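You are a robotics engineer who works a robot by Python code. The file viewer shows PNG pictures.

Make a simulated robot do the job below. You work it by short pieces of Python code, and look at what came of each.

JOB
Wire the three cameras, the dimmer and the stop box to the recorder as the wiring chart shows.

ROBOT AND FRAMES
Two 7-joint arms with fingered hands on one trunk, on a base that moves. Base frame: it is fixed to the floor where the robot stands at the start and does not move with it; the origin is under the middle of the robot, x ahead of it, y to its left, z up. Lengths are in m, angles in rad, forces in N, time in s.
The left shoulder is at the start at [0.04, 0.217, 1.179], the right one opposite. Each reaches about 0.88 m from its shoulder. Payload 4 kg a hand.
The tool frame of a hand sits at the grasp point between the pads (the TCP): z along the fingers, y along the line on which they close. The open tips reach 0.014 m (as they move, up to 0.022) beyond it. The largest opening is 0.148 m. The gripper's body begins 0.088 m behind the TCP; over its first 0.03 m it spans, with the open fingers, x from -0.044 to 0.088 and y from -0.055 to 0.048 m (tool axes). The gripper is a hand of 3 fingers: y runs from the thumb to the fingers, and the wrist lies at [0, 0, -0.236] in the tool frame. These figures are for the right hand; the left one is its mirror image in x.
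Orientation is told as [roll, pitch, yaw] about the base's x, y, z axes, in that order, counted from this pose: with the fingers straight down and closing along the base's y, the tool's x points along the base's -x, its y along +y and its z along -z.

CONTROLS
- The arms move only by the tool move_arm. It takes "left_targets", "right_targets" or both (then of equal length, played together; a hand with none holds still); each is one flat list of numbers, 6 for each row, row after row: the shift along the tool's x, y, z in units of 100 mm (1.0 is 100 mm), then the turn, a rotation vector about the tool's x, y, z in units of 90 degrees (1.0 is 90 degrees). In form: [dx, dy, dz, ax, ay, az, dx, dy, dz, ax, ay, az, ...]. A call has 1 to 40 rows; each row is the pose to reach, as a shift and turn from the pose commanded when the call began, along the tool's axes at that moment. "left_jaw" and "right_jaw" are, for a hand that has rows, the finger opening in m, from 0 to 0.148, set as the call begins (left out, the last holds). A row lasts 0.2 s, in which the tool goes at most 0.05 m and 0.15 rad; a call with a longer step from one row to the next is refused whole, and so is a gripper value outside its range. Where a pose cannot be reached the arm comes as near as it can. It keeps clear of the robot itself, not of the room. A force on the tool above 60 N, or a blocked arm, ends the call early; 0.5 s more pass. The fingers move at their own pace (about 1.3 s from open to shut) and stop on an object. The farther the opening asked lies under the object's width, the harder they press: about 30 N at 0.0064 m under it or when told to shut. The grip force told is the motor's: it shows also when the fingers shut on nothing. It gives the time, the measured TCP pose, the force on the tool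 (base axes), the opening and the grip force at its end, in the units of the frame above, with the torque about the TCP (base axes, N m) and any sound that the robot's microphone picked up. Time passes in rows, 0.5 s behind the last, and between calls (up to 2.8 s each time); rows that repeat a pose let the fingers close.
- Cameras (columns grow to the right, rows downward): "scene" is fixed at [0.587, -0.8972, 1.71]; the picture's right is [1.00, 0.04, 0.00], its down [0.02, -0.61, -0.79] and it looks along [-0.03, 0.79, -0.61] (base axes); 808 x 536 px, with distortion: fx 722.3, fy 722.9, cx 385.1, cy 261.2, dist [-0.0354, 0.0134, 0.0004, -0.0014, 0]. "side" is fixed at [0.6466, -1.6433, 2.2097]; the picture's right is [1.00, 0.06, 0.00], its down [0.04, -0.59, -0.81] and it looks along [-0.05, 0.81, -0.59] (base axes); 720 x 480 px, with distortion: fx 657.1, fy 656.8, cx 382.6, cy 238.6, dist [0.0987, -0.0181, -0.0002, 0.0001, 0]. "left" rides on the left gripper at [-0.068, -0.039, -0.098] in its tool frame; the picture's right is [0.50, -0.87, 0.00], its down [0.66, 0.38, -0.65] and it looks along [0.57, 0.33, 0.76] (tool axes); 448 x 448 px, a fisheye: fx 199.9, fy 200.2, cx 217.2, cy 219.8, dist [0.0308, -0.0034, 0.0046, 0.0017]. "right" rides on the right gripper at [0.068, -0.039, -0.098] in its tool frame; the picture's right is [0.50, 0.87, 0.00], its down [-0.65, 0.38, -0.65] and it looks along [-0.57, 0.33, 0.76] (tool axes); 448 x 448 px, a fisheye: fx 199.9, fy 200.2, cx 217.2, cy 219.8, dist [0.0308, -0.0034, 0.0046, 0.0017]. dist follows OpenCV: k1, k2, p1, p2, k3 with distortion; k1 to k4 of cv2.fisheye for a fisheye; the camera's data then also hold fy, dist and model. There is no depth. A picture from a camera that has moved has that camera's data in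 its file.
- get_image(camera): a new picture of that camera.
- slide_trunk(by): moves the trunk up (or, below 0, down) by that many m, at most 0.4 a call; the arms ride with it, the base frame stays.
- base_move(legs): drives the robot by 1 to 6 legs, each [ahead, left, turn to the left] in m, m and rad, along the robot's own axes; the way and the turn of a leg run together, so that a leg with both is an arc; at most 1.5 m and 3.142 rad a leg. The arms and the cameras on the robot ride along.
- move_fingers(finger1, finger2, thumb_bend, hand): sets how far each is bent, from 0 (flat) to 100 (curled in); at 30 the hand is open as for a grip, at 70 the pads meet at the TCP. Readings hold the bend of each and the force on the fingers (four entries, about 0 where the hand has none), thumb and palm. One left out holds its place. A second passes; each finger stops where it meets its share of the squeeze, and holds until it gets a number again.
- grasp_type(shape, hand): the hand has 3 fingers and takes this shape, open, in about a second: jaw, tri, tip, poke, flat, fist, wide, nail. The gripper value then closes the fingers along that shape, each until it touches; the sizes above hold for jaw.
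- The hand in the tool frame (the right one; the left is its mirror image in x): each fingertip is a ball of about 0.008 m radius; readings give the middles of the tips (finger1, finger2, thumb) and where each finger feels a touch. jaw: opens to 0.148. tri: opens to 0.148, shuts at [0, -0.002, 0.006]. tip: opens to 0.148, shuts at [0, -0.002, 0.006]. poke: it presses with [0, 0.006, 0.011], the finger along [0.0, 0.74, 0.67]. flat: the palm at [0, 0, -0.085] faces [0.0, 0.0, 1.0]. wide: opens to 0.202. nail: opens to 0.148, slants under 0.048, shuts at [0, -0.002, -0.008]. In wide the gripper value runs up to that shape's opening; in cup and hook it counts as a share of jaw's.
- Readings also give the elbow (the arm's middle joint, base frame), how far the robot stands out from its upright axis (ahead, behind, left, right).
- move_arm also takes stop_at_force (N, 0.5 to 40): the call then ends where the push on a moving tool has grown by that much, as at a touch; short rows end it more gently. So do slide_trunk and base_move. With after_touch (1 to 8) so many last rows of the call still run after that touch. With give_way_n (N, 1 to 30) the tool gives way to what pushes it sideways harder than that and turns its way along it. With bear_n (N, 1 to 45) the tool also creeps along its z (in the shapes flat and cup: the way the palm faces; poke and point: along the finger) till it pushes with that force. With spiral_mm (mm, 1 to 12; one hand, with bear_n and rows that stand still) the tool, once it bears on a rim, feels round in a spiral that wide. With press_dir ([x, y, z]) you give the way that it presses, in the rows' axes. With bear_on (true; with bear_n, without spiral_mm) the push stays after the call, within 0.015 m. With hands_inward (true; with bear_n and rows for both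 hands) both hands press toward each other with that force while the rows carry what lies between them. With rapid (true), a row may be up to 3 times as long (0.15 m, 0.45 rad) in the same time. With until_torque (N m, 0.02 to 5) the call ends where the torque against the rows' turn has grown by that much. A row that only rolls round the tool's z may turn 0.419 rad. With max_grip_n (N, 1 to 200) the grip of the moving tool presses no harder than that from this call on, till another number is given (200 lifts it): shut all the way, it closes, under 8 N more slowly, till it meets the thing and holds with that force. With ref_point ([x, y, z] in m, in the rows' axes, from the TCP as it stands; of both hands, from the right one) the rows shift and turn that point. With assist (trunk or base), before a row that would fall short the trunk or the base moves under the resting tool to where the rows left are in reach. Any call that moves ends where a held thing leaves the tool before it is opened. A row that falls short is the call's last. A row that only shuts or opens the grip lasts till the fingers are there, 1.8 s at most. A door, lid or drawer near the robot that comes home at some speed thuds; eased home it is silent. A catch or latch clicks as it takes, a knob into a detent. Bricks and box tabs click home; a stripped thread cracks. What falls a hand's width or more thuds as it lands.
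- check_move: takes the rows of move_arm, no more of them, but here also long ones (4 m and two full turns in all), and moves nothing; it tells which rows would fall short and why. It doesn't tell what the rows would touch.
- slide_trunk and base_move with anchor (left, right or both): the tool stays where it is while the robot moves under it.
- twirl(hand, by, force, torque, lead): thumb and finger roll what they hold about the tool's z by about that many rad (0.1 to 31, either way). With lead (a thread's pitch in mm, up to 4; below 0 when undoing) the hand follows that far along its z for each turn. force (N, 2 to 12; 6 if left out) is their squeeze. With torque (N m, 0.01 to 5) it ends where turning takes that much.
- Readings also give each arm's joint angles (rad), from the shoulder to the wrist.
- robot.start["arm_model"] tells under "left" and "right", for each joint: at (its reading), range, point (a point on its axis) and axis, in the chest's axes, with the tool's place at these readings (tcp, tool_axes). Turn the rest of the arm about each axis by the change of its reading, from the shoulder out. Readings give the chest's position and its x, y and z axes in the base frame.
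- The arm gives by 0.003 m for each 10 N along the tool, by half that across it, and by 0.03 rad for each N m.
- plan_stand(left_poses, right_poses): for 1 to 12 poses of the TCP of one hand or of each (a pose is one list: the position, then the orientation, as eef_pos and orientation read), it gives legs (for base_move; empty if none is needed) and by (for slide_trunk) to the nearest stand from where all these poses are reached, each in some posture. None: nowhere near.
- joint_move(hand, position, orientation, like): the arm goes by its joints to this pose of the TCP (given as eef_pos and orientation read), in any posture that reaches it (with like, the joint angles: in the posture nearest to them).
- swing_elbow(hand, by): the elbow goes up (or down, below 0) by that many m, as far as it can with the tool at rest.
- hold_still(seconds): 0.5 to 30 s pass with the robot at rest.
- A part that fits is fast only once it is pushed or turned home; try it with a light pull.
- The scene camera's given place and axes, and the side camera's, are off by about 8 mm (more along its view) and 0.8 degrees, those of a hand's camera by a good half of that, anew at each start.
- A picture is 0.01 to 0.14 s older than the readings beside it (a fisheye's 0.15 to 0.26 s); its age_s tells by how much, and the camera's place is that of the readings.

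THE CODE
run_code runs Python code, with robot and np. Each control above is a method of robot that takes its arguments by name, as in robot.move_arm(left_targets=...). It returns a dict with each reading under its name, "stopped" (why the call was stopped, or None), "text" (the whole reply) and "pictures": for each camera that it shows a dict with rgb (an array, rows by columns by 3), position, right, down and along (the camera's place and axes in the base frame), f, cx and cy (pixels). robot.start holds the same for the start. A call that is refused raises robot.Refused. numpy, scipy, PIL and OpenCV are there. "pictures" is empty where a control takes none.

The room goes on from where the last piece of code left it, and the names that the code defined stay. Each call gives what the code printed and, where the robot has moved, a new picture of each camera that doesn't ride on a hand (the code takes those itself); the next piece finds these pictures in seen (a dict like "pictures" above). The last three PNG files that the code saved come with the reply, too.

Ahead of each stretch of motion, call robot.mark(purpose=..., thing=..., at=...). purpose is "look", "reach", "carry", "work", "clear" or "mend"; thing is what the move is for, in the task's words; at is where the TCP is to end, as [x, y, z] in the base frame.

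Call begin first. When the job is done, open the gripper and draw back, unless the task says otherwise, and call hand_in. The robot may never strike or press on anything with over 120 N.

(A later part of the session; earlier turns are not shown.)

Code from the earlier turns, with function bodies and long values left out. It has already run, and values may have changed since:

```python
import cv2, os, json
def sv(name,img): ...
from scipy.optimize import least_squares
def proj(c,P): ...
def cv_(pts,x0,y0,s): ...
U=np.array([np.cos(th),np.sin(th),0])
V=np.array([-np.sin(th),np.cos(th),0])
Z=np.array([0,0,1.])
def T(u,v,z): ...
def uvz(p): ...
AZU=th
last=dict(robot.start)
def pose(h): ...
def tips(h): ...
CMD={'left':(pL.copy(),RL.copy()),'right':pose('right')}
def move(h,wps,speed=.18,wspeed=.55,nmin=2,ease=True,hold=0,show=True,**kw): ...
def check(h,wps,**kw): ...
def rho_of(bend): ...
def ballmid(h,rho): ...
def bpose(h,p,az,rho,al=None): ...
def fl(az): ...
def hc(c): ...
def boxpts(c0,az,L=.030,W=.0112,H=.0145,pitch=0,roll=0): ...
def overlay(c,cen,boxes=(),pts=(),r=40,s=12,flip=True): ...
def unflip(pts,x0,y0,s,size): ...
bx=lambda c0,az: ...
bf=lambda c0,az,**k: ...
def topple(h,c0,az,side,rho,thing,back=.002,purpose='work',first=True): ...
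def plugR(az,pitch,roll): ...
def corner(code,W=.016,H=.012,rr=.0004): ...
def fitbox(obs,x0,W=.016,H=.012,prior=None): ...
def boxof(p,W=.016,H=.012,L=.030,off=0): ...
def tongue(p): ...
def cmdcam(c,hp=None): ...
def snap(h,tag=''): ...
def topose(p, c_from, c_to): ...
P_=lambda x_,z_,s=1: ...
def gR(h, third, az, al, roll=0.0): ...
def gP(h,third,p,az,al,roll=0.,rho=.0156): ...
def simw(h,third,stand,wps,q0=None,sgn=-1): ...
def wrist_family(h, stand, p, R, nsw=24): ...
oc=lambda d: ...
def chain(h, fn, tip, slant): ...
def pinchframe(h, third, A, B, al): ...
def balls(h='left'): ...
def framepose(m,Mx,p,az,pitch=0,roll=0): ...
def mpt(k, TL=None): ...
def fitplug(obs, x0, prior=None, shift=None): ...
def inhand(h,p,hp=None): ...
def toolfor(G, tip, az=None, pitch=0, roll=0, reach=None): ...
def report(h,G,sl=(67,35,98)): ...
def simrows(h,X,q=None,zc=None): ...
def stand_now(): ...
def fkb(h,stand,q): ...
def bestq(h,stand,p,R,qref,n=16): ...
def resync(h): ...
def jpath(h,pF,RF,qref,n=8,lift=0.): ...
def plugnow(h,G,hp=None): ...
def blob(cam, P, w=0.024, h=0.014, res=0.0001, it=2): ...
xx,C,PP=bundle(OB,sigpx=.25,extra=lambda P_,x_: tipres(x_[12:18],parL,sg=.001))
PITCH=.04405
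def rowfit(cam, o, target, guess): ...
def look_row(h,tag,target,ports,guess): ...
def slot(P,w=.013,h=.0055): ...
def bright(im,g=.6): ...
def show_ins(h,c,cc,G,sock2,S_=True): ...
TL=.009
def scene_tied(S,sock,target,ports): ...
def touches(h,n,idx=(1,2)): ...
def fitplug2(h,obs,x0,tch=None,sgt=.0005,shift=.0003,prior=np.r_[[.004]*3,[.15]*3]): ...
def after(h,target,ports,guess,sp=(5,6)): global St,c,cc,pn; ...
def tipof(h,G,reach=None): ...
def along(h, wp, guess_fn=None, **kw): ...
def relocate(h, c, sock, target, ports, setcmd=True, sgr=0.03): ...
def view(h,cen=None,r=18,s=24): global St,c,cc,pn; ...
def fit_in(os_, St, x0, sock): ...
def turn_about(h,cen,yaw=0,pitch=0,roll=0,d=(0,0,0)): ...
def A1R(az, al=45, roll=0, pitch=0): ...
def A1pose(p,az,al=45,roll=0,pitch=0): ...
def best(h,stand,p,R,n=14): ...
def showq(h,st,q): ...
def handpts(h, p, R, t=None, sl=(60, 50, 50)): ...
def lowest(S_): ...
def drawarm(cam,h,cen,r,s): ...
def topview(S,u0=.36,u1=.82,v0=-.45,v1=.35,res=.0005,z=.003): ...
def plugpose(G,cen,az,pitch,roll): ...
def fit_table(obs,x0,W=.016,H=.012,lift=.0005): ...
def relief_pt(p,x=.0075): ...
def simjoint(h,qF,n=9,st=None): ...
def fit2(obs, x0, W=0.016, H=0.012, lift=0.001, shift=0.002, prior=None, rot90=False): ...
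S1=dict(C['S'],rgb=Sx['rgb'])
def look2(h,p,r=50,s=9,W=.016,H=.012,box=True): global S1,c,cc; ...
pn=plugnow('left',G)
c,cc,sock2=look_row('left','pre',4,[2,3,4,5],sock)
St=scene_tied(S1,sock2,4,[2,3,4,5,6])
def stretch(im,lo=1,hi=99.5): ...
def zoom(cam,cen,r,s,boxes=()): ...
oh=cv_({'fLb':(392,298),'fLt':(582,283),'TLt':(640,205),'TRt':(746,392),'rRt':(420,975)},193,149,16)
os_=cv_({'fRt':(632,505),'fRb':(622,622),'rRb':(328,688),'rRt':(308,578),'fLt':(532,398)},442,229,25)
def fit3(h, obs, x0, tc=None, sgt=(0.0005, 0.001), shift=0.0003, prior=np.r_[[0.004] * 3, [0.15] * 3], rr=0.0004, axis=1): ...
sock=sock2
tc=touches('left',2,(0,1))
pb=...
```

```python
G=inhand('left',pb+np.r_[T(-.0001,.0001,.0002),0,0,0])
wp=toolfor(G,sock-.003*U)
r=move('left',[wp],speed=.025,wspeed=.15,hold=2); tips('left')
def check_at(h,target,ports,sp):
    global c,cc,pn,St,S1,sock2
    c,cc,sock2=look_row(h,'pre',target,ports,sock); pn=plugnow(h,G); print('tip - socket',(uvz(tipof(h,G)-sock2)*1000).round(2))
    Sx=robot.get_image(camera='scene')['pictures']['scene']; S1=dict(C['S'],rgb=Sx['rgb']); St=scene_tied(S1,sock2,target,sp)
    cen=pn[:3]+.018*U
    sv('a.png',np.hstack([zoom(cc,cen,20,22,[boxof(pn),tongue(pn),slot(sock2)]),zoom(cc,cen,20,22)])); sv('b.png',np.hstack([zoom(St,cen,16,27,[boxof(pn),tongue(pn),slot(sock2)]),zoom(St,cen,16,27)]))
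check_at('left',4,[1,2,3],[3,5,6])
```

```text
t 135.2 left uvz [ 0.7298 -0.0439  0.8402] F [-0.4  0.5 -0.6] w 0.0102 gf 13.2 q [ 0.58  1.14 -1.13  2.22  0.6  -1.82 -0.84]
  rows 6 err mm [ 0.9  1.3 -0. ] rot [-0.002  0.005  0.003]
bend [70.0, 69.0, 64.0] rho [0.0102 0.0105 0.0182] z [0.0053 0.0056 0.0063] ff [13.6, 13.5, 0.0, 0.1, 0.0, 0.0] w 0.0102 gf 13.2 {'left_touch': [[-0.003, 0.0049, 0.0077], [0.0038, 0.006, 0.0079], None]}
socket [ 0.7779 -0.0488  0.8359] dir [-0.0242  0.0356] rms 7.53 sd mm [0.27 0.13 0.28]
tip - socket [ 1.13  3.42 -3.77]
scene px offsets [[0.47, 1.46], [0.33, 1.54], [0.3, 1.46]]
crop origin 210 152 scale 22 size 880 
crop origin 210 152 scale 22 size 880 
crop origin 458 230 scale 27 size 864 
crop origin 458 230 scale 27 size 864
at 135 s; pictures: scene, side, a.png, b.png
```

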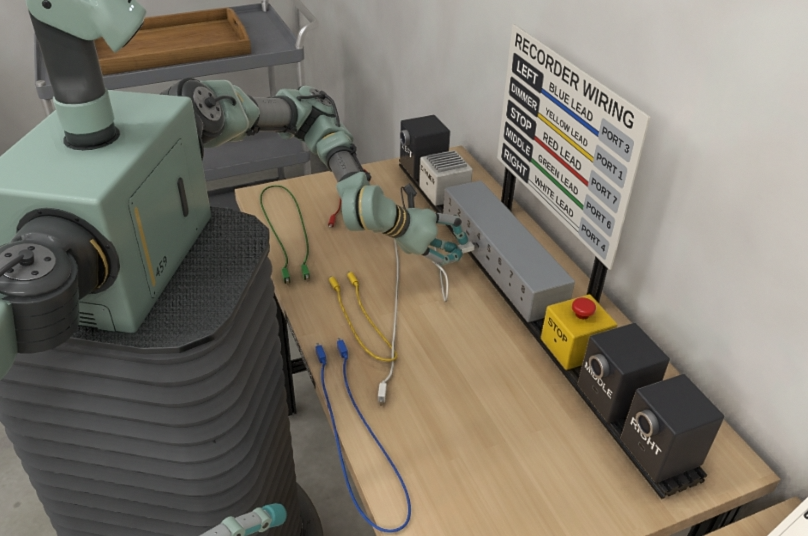

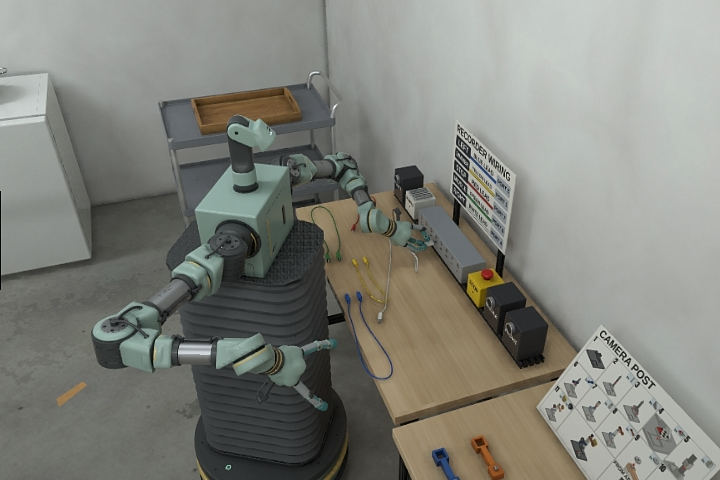

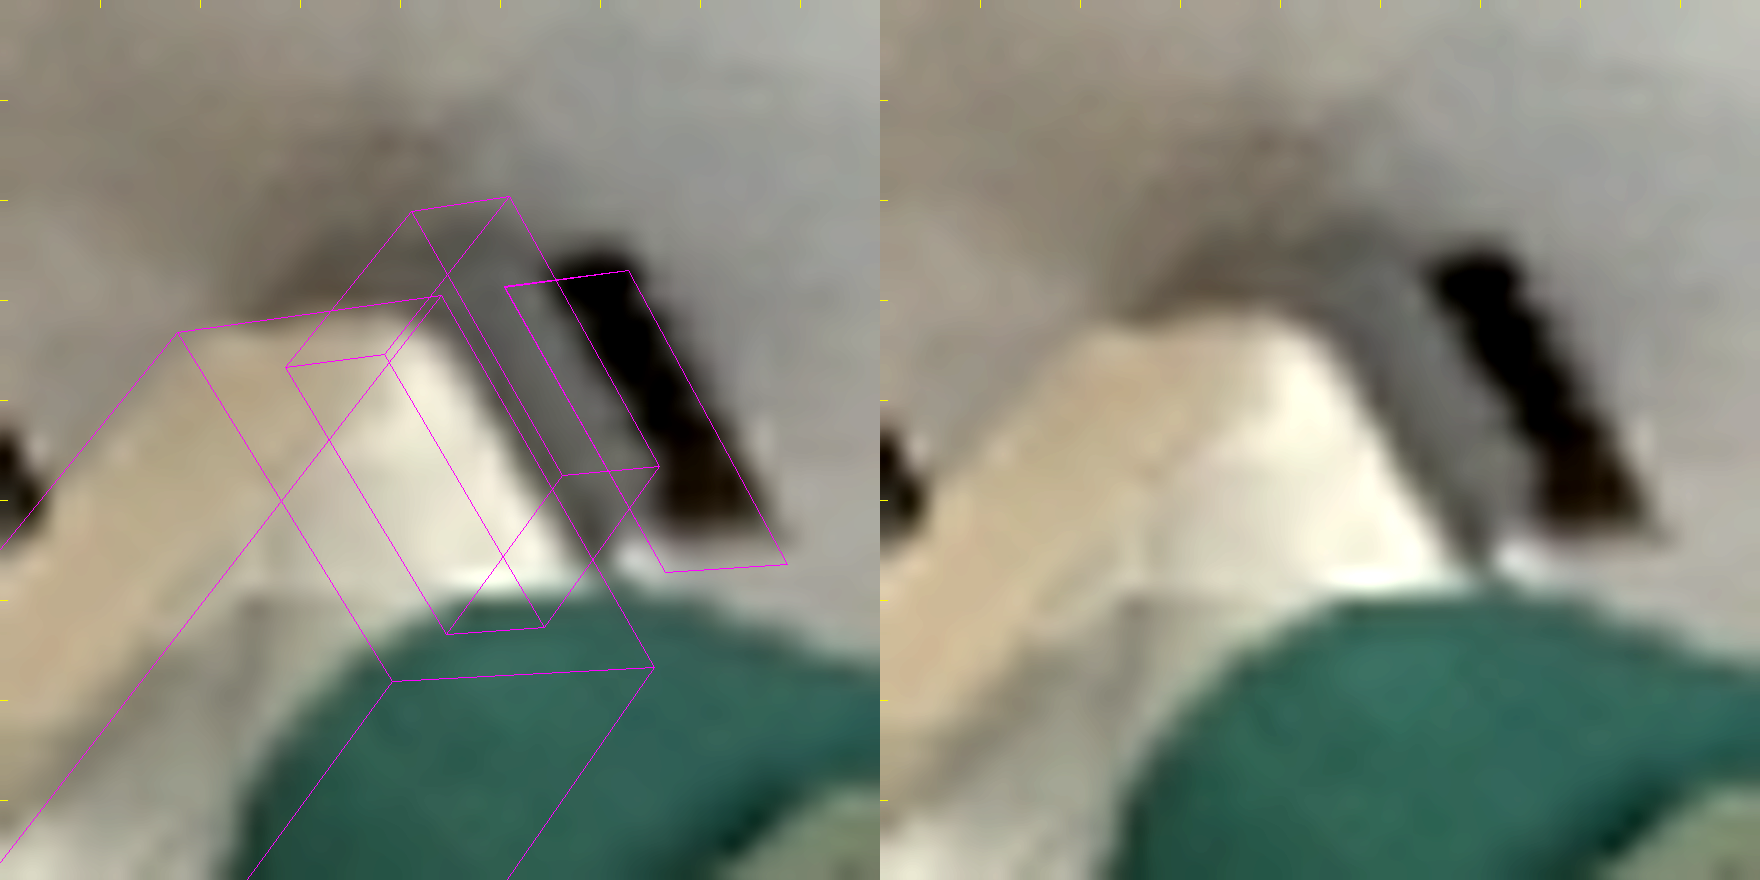

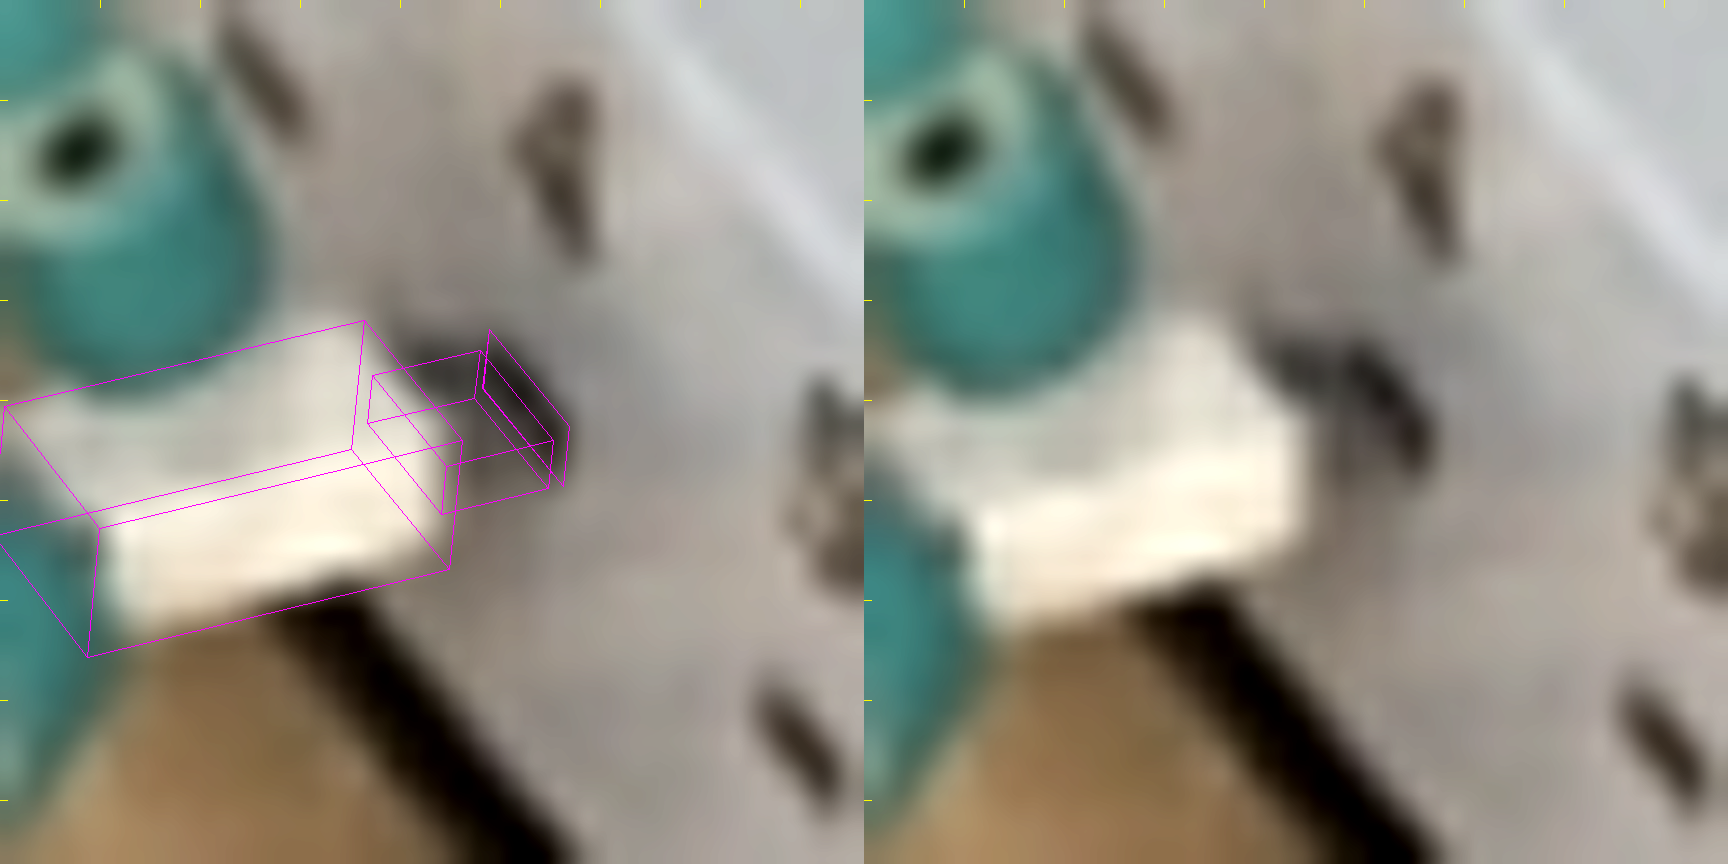

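```python
o={k:blob(cc,sock-(k-4)*PITCH*V,it=3)[0] for k in(2,3)}
print({k:(v-proj(cc,sock-(k-4)*PITCH*V)[0]).round(2) for k,v in o.items()}, blob(cc,sock+PITCH*V,it=3)[2])
St=scene_tied(S1,sock,4,[3,5,6]); cen=pn[:3]+.018*U
sv('a.png',np.hstack([zoom(cc,cen,20,22,[boxof(pn),tongue(pn),slot(sock)]),zoom(St,cen,16,27,[boxof(pn),tongue(pn),slot(sock)])[:880,:] if 0 else cv2.resize(zoom(St,cen,16,27,[boxof(pn),tongue(pn),slot(sock)]),(880,880))]))
```

```text
{2: array([3.49, 3.72]), 3: array([3.46, 4.62])} (np.float64(0.013161728552461921), np.float64(0.005458638701429117))
scene px offsets [[-0.43, 1.3], [-0.52, 1.48], [-0.53, 1.46]]
crop origin 210 152 scale 22 size 880 
crop origin 457 230 scale 27 size 864
at 135 s; pictures: a.png
```

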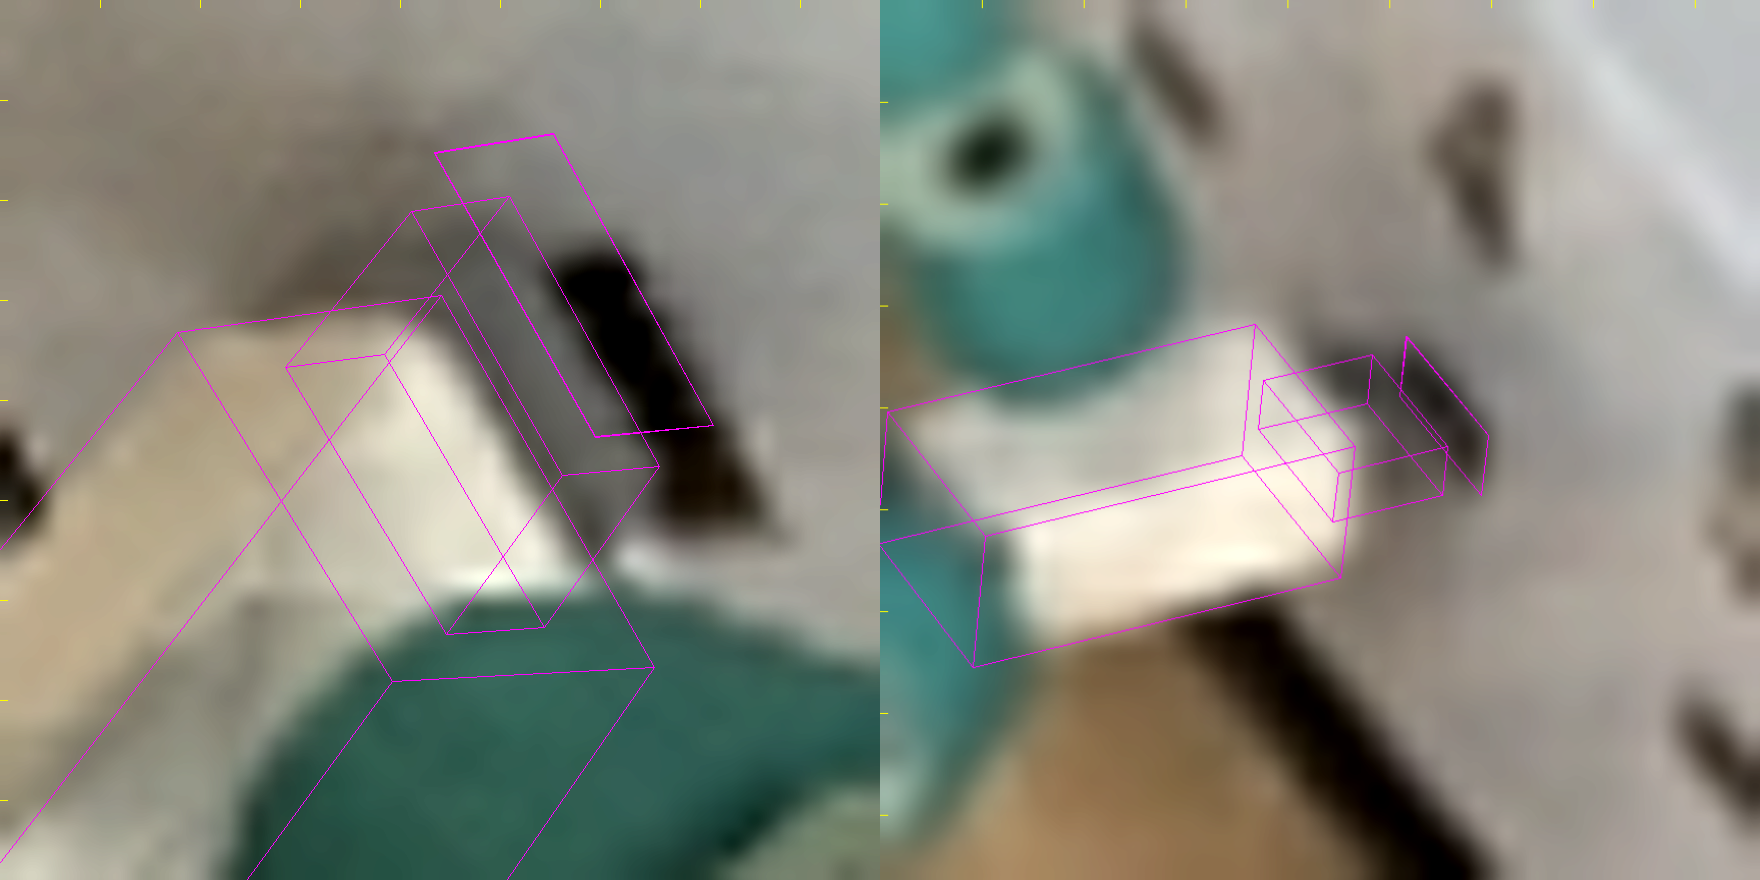

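```python
sc=cv_({'Lt':(630,246),'Rt':(783,543)},210,152,22)
def f(p):
    d=V+p[3]*U+p[4]*Z
    r=[(proj(cc,p[:3]-(k-4)*PITCH*d)[0]-o[k])/.12 for k in o]+[(proj(cc,p[:3]+s*.0065*V+.00275*Z)[0]-sc[k])/.35 for k,s in(('Lt',1),('Rt',-1))]
    return np.r_[np.ravel(r),p[3:5]/.005]
so=least_squares(f,np.r_[sock,0,0],x_scale=1e-3); print(uvz(so.x[:3]),so.x[3:],so.fun.round(1),np.sqrt(np.diag(np.linalg.inv(so.jac.T@so.jac)))[:3]*1000)
sock=so.x[:3]; St=scene_tied(S1,sock,4,[3,5,6])
oh2=dict(oh); oh2.update(cv_({'fLb':(1065-880,335),'fLt':(1308-880,318),'TLt':(1400-880,215),'TRt':(1538-880,470)},210,152,22))
os2=cv_({'fRt':(1310-864,425),'fRb':(1300-864,552),'fLt':(1215-864,312)},458,230,27)
tc=touches('left',3,(0,1))
pa=fit3('left',[(cc,oh2,.35),(St,os2,.3)],pn,tc,sgt=(1,1)); pb=fit3('left',[(cc,oh2,.35),(St,os2,.3)],pn,tc); pc_=fit3('left',[(cc,oh2,.35)],pn,tc)
sv('a.png',np.hstack([zoom(cc,cen,20,22,[boxof(pb),tongue(pb),slot(sock)]),cv2.resize(zoom(St,cen,16,27,[boxof(pb),tongue(pb),slot(sock)]),(880,880))]))
```

```text
[ 0.7802 -0.0491  0.8343] [ 0.0044 -0.0004] [-0.4 -0.3  0.6  0.6 -0.6 -0.2 -0.1 -1.1  0.9 -0.1] [0.2545 0.1018 0.251 ]
scene px offsets [[-0.52, 0.96], [-0.69, 1.05], [-0.73, 0.97]]
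tip-sock [-0.5  3.2 -2.5] az -0.6 pitch 0.7 roll -0.5 rms 0.67 sd [0.4 0.2 0.4] [0.7 0.7 1.2] shift [0.3 0.2 0.2] pinch [-23.6   0.    0.2]
tip-sock [-0.5  3.2 -2.5] az -0.6 pitch 0.7 roll -0.5 rms 0.67 sd [0.3 0.1 0.3] [0.5 0.6 1.2] shift [0.3 0.1 0.2] pinch [-23.6  -0.    0.2]
tip-sock [-0.6  3.2 -2.5] az -0.7 pitch 0.5 roll -0.1 rms 0.63 sd [0.5 0.2 0.5] [0.5 0.6 1.3] shift [] pinch [-23.5  -0.1   0.1]
crop origin 210 152 scale 22 size 880 
crop origin 457 229 scale 27 size 864
at 135 s; pictures: a.png
```

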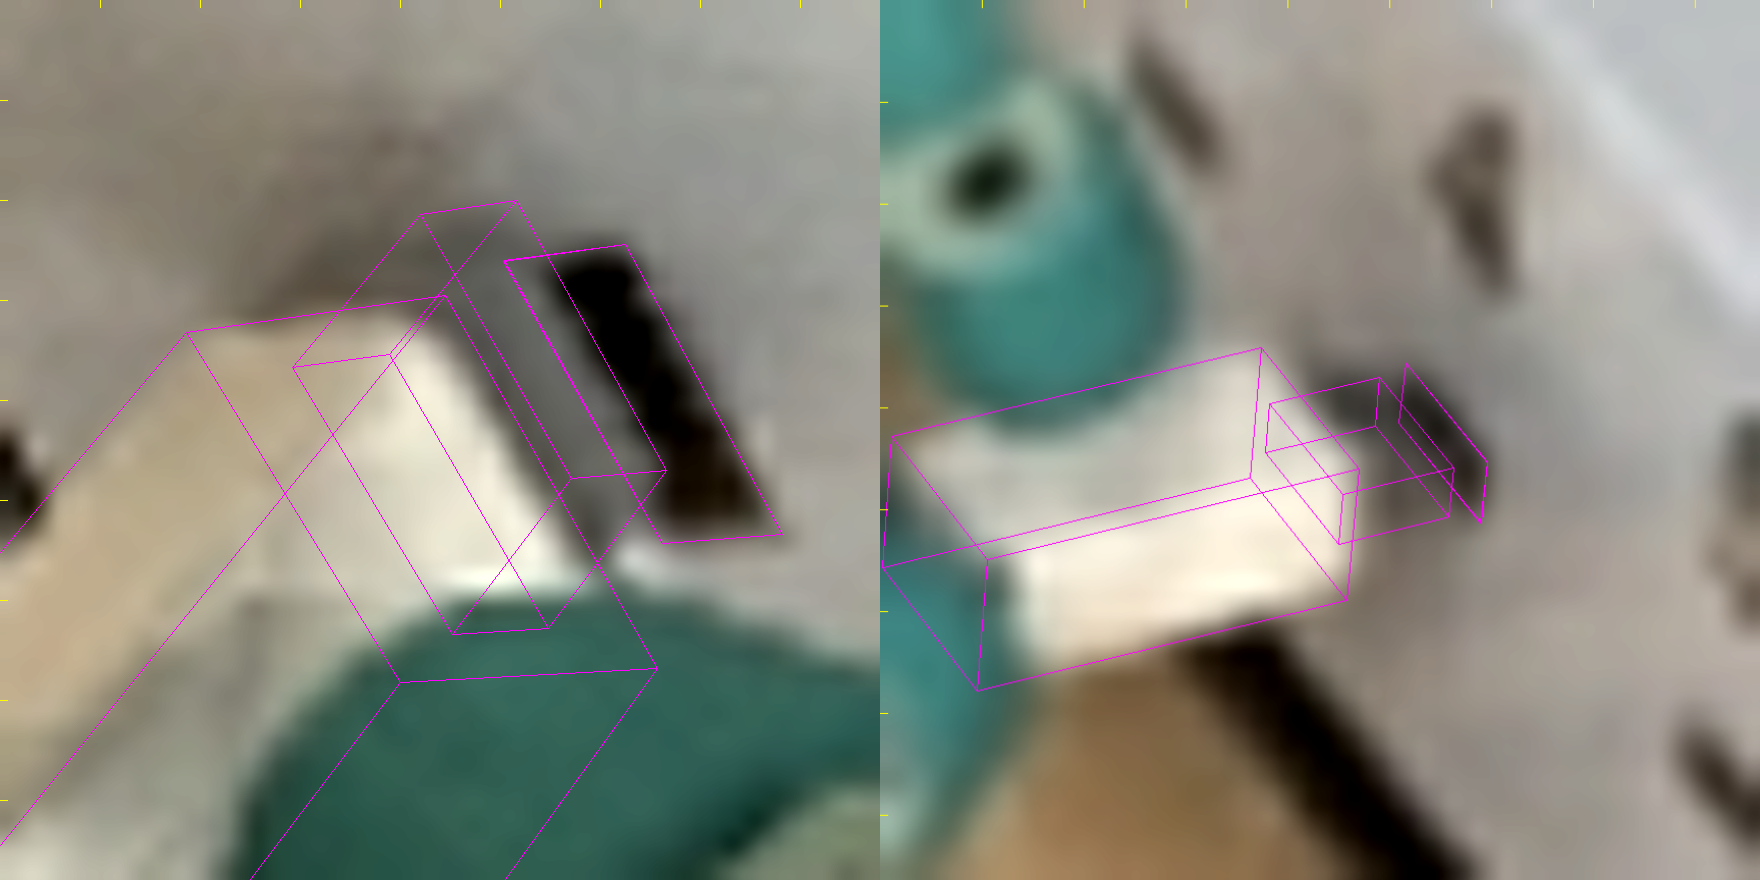

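```python
G=inhand('left',pb)
wp=toolfor(G,sock-.0015*U)
r=move('left',[wp],speed=.008,wspeed=.1,hold=3); tips('left')
def check_at(h,target,ports,sp):
    global c,cc,pn,St,S1,sock2
    c=snap(h,'pre'); cc=cmdcam(c); pn=plugnow(h,G)
    d=[]
    for k in ports:
        P=sock-(k-target)*PITCH*V; d.append(uvz(blob(cc,P,it=3)[1]-P)*1000)
    print('sockets seen off by (mm in the panel)',np.round(d,2).tolist(),'tip - sock',(uvz(tipof(h,G)-sock)*1000).round(2))
    Sx=robot.get_image(camera='scene')['pictures']['scene']; S1=dict(C['S'],rgb=Sx['rgb']); St=scene_tied(S1,sock,target,sp)
    cen=pn[:3]+.018*U; bx=[boxof(pn),tongue(pn),slot(sock)]
    sv('a.png',np.vstack([np.hstack([zoom(cc,cen,18,18,bx),zoom(cc,cen,18,18)]),np.hstack([zoom(St,cen,18,18,bx),zoom(St,cen,18,18)])]))
check_at('left',4,[2,3],[3,5,6])
```

```text
t 136.7 left uvz [ 0.7282 -0.0487  0.8438] F [ 0.5 -0.1 -0.5] w 0.0102 gf 13.9 q [ 0.59  1.12 -1.12  2.22  0.64 -1.86 -0.84]
  rows 7 err mm [0.2 0.2 0.5] rot [-0.003  0.003  0.001]
bend [70.0, 69.0, 64.0] rho [0.0102 0.0105 0.0182] z [0.0053 0.0056 0.0063] ff [13.6, 13.5, 0.0, 0.0, 0.1, 0.0] w 0.0102 gf 13.9 {'left_touch': [[-0.0031, 0.0051, 0.008], [0.0032, 0.0053, 0.0085], None]}
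sockets seen off by (mm in the panel) [[-0.0, -0.35, -0.37], [0.0, -0.28, -0.6]] tip - sock [-1.5 -0.   0. ]
scene px offsets [[-0.86, 1.14], [-0.68, 1.07], [-0.73, 0.97]]
crop origin 213 154 scale 18 size 648 
crop origin 213 154 scale 18 size 648 
crop origin 456 227 scale 18 size 648 
crop origin 456 227 scale 18 size 648
at 137 s; pictures: scene, side, a.png
```

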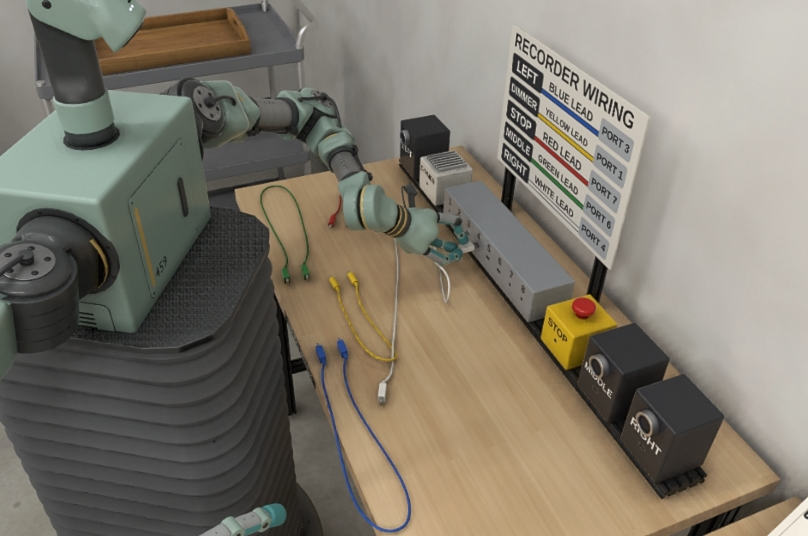

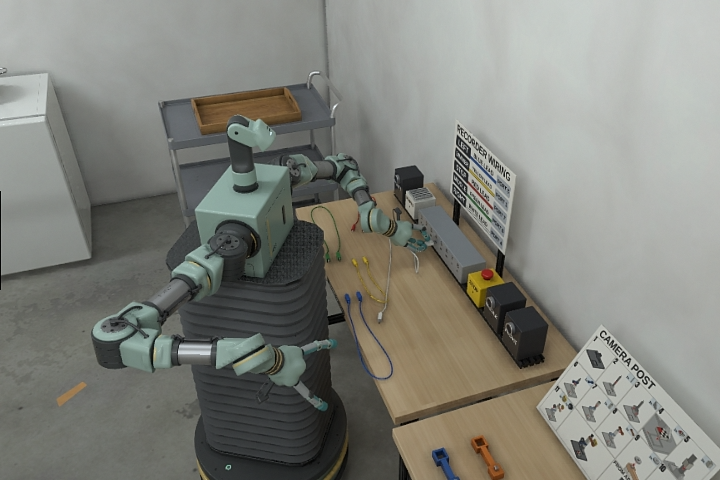

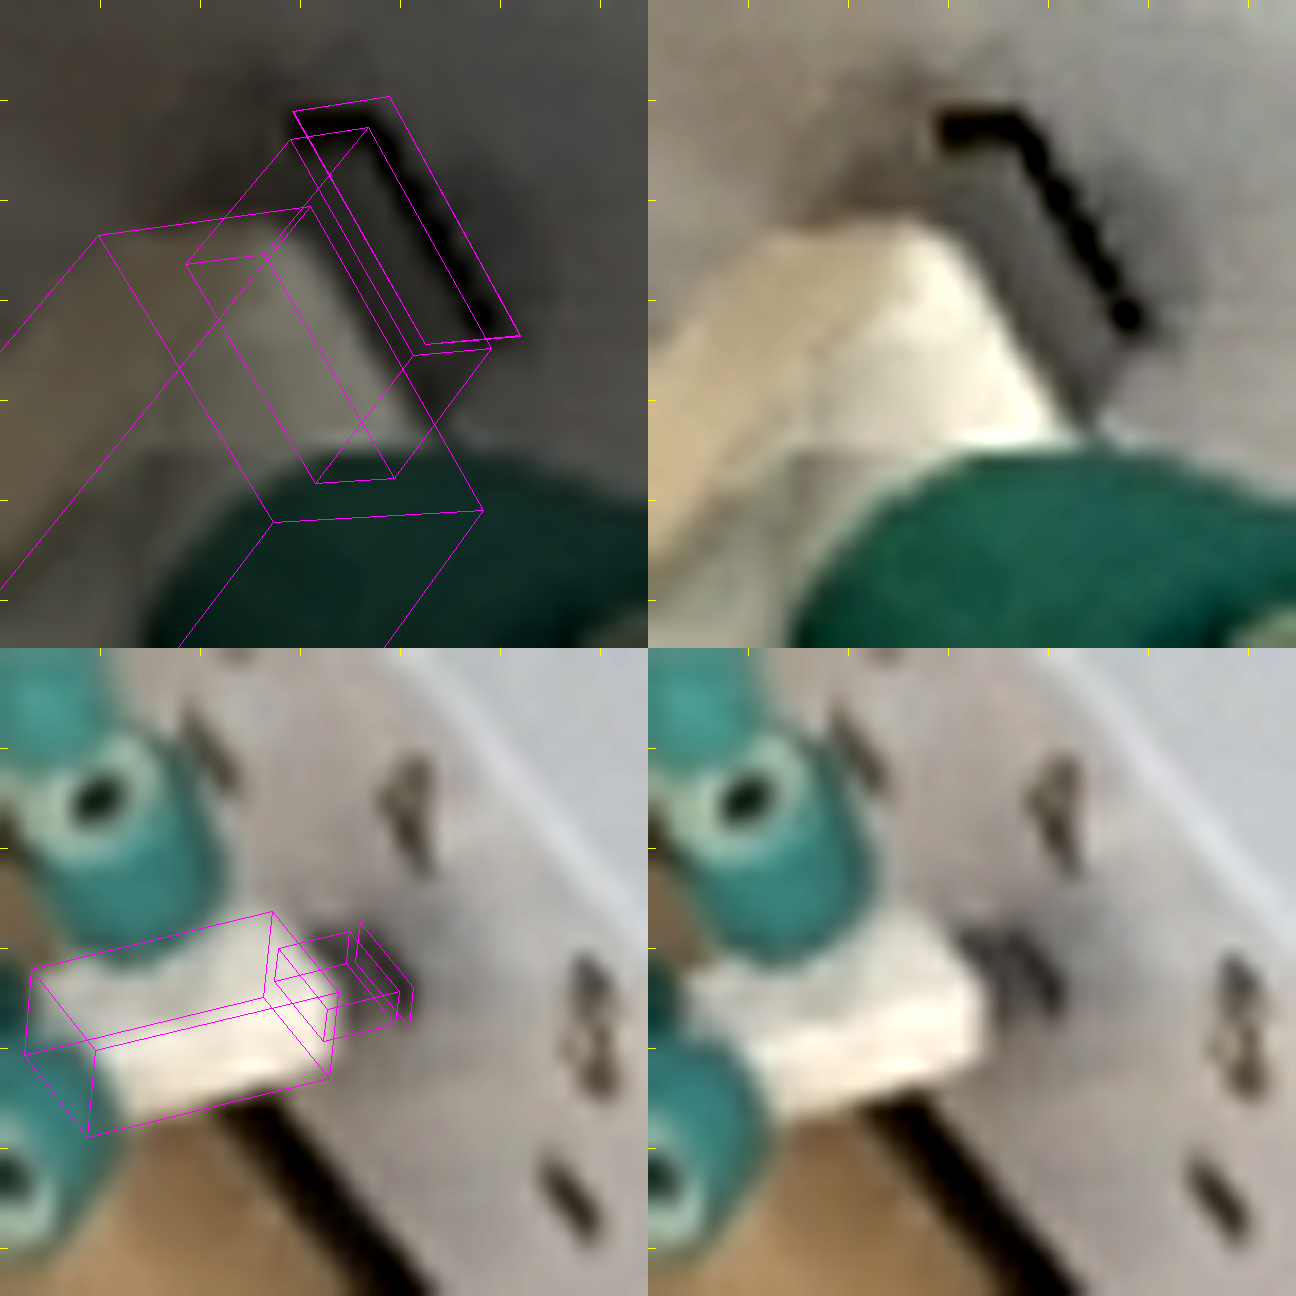

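```python
p0,R0=CMD['left']; pt=p0+T(.0065,-.00015,-.0003)
robot.mark(purpose='work',thing='white lead plug into recorder port 4',at=[float(a) for a in p0+.0105*U])
r=move('left',[(p0+T(.0005,-.00015,-.0003),R0),(pt,R0)],speed=.005,ease=False,hold=3,stop_at_force=3); tips('left')
if r['stopped']: CMD['left']=(p0+T(uvz(pose('left')[0]-p0)[0],-.00015,-.0003),R0)
check_at('left',4,[2,3],[3,5,6])
```

```text
t 138.8 left uvz [ 0.7315 -0.0496  0.8425] F [-0.6 -0.3  0.6] w 0.0109 gf 13.2 q [ 0.59  1.12 -1.12  2.21  0.63 -1.84 -0.85]
STOPPED: stopped in row 8 (left hand): the force on the tool changed by as much as was asked; the commanded pose now lies on the row's line, as far along as the tool got
  rows 10 err mm [-3.  -0.5 -0.5] rot [-0.003  0.001  0.002]
bend [69.0, 69.0, 64.0] rho [0.0105 0.0104 0.0182] z [0.0049 0.0053 0.0063] ff [13.3, 13.5, 0.0, 0.1, 0.0, 0.0] w 0.0109 gf 13.2 {'left_touch': [[-0.0033, 0.006, 0.0081], [0.0041, 0.0061, 0.0075], None]}
sockets seen off by (mm in the panel) [[0.0, 0.24, -0.46], [0.0, 0.11, -0.65]] tip - sock [ 1.99 -0.15 -0.3 ]
scene px offsets [[-0.25, 2.18], [-0.67, 1.11], [-0.73, 0.97]]
crop origin 213 154 scale 18 size 648 
crop origin 213 154 scale 18 size 648 
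crop origin 457 228 scale 18 size 648 
crop origin 457 228 scale 18 size 648
at 139 s; pictures: scene, side, a.png
```

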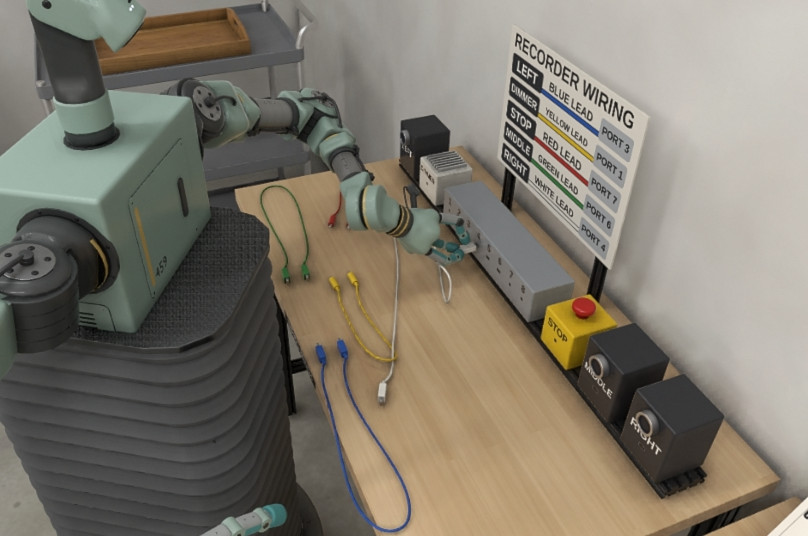

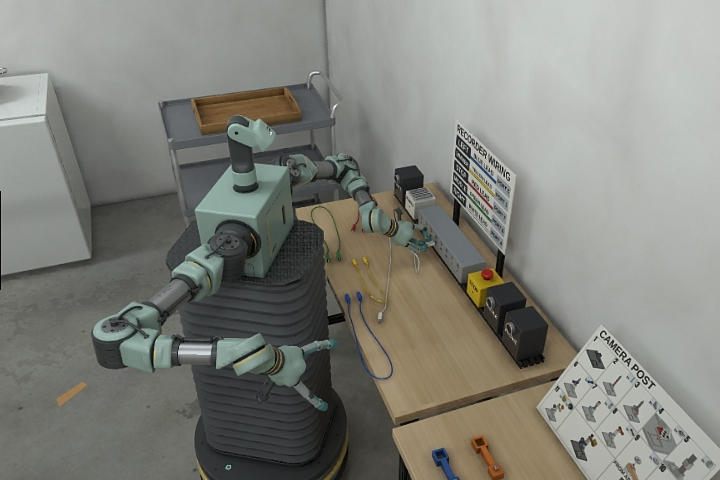

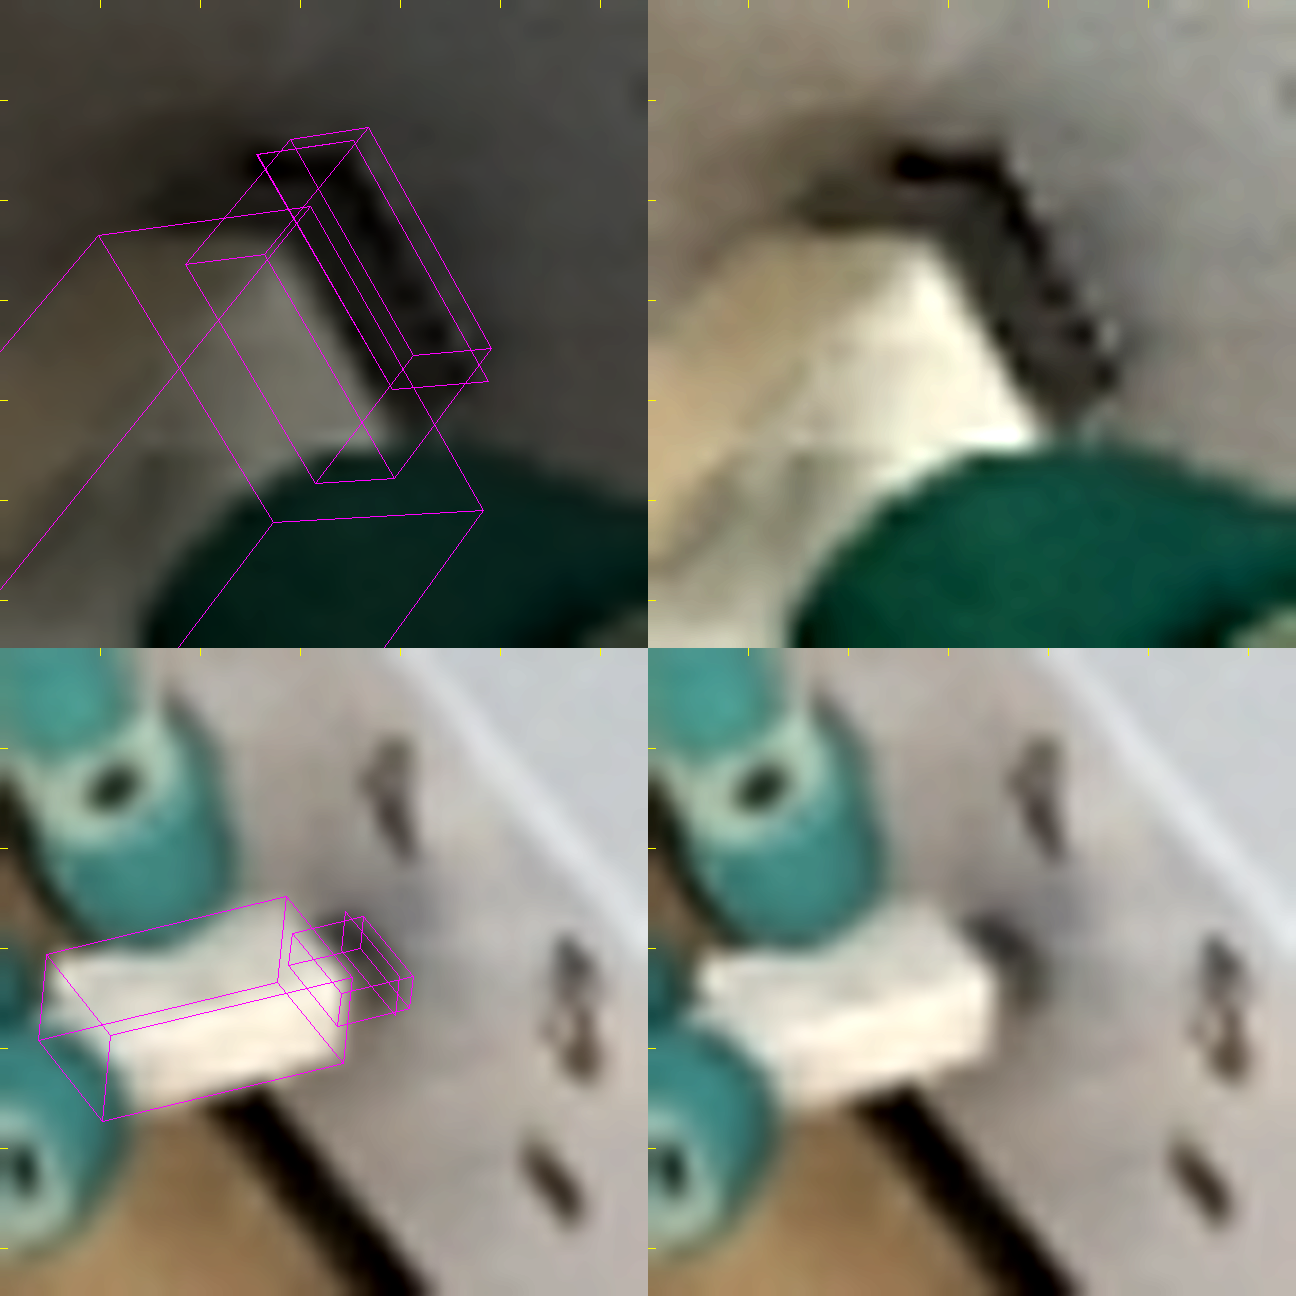

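```python
def push(h,d,speed=.008,hold=4,**kw):
    p0,R0=CMD[h]; r=move(h,[(p0+T(*np.array(d)/1000),R0)],speed=speed,ease=False,hold=hold,**kw); tips(h); print('torque',uvz(last[h+'_torque']).round(3),last[h+'_fingertips'])
    for l in r['text'].split('\n'):
        if 'sound' in l or 'click' in l: print(l)
    return r
r=push('left',(7,0,0)); check_at('left',4,[2,3],[5,6])
```

```text
t 140.6 left uvz [ 0.7339 -0.0495  0.8411] F [-7.8  0.6 -0.3] w 0.013 gf 15.4 q [ 0.6   1.12 -1.12  2.2   0.64 -1.82 -0.86]
  rows 9 err mm [-4.6 -0.4 -1.9] rot [-0.007  0.009  0.   ]
bend [69.0, 68.0, 64.0] rho [0.0117 0.0125 0.0182] z [0.0058 0.0061 0.0063] ff [17.2, 13.7, 0.0, 0.0, 0.0, 0.0] w 0.013 gf 15.4 {'left_touch': [[-0.0044, 0.0065, 0.0098], [0.005, 0.0085, 0.0091], None]}
torque [0.023 0.077 0.05 ] [[-0.0078, 0.0087, 0.0058], [0.0083, 0.0093, 0.0061], [0.0008, -0.0182, 0.0063]]
sockets seen off by (mm in the panel) [[0.0, -0.47, 6.5], [0.0, 1.54, 6.35]] tip - sock [ 8.99 -0.15 -0.3 ]
scene px offsets [[-0.64, 1.14], [-0.73, 0.99]]
crop origin 213 154 scale 18 size 648 
crop origin 213 154 scale 18 size 648 
crop origin 460 227 scale 18 size 648 
crop origin 460 227 scale 18 size 648
at 141 s; pictures: scene, side, a.png
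```

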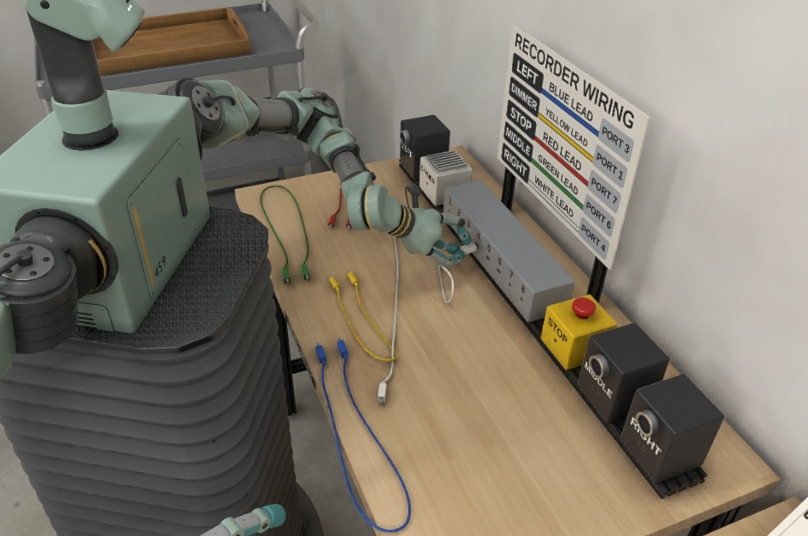

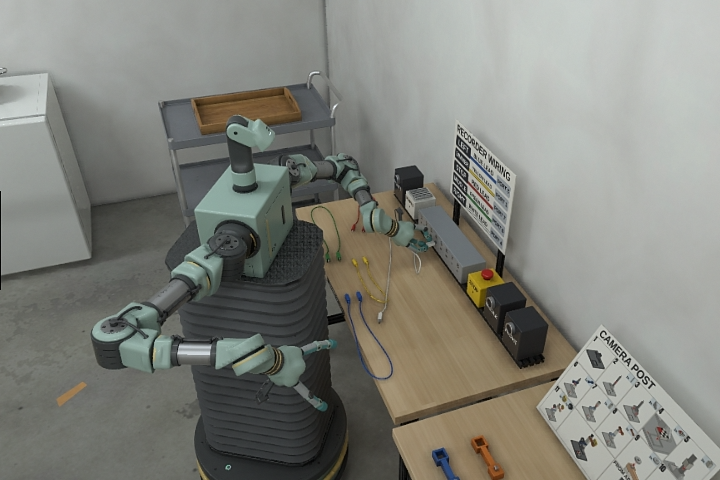

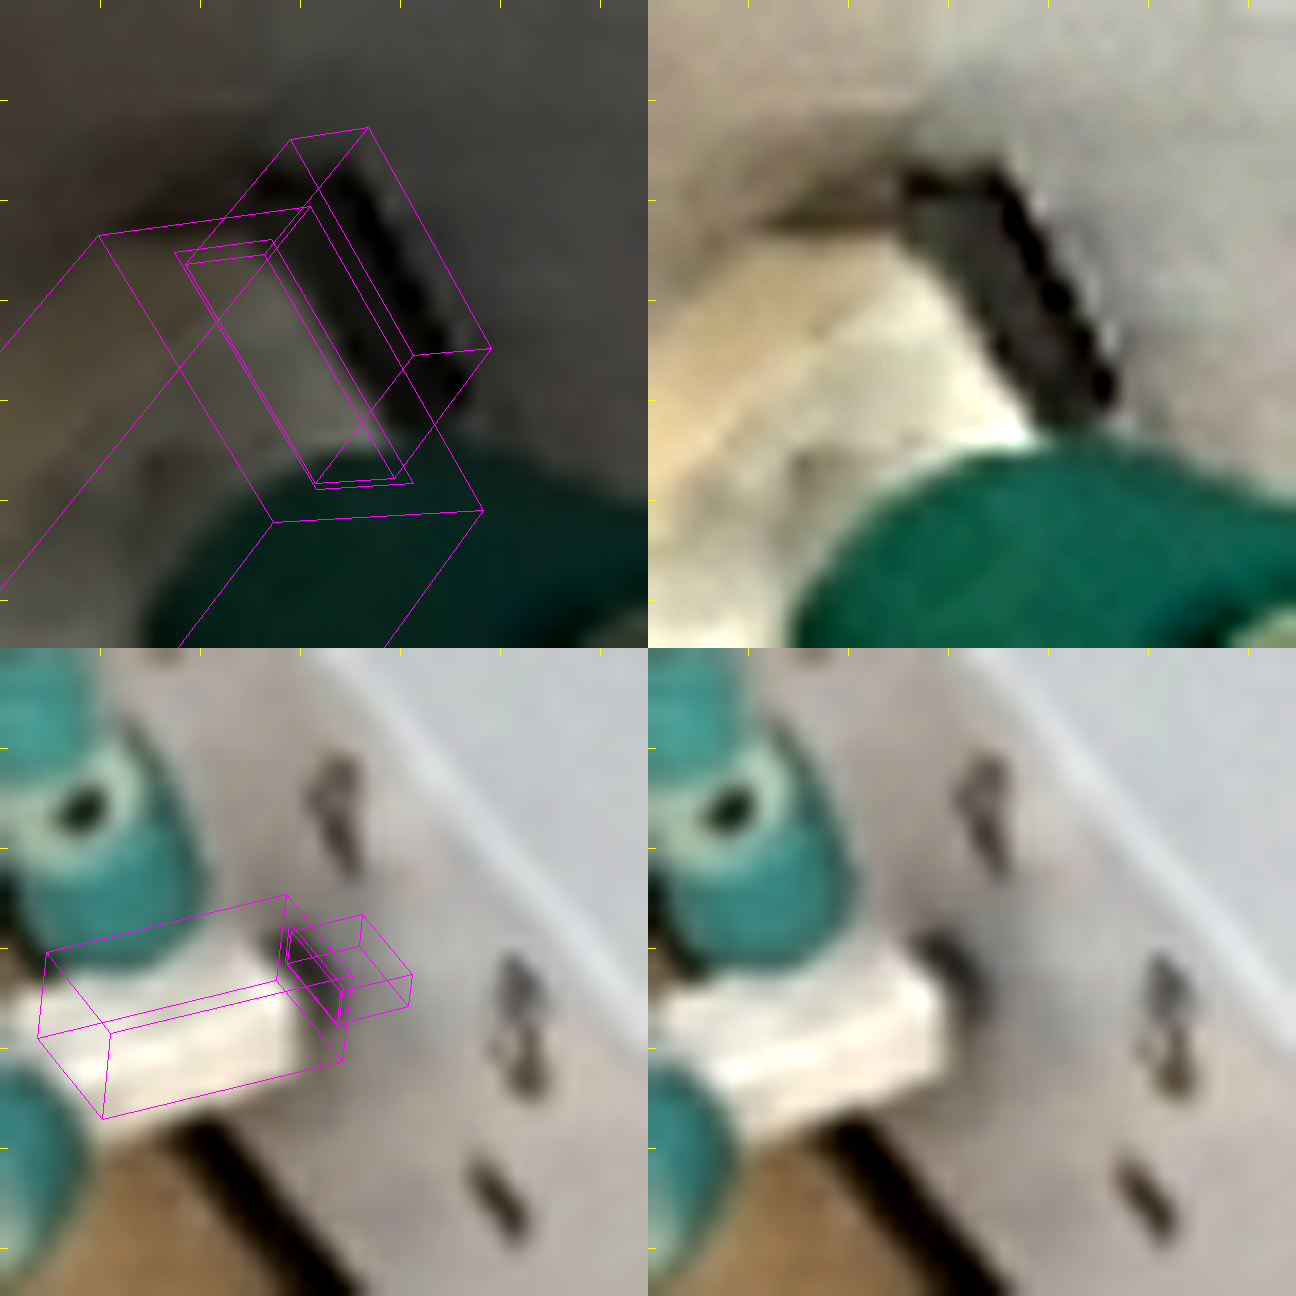

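```python
def view2(h,r=20,s=20):
    global c,cc,St
    c=snap(h,'v'); cc=cmdcam(c); Sx=robot.get_image(camera='scene')['pictures']['scene']; St=dict(St,rgb=Sx['rgb'])
    pz=np.r_[sock-U*.015,AZU,0,0]
    sv('a.png',np.hstack([zoom(cc,tipof(h,G)-.014*U,30,int(r*s/30)),cv2.resize(zoom(St,sock-.02*U,r,s,[boxof(pz)]),(int(r*s/30)*60,)*2)]))
r=push('left',(5.5,0.2,4.5)); view2('left')
```

```text
t 142.5 left uvz [ 0.7373 -0.0485  0.8449] F [-13.9   2.   -1.6] w 0.0154 gf 17.6 q [ 0.61  1.12 -1.12  2.19  0.66 -1.82 -0.88]
  rows 9 err mm [-6.8  0.4 -2.6] rot [-0.008  0.016  0.   ]
bend [68.0, 68.0, 64.0] rho [0.013  0.0138 0.0182] z [0.0055 0.0062 0.0063] ff [20.3, 15.9, 0.1, 0.0, 0.0, 0.0] w 0.0154 gf 17.6 {'left_touch': [[-0.0062, 0.0093, 0.0108], [0.005, 0.0098, 0.0094], None]}
torque [0.022 0.176 0.07 ] [[-0.0075, 0.0106, 0.0055], [0.0078, 0.0114, 0.0062], [0.0008, -0.0182, 0.0063]]
crop origin 195 148 scale 13 size 780 
crop origin 448 227 scale 20 size 800
at 143 s; pictures: scene, side, a.png
```

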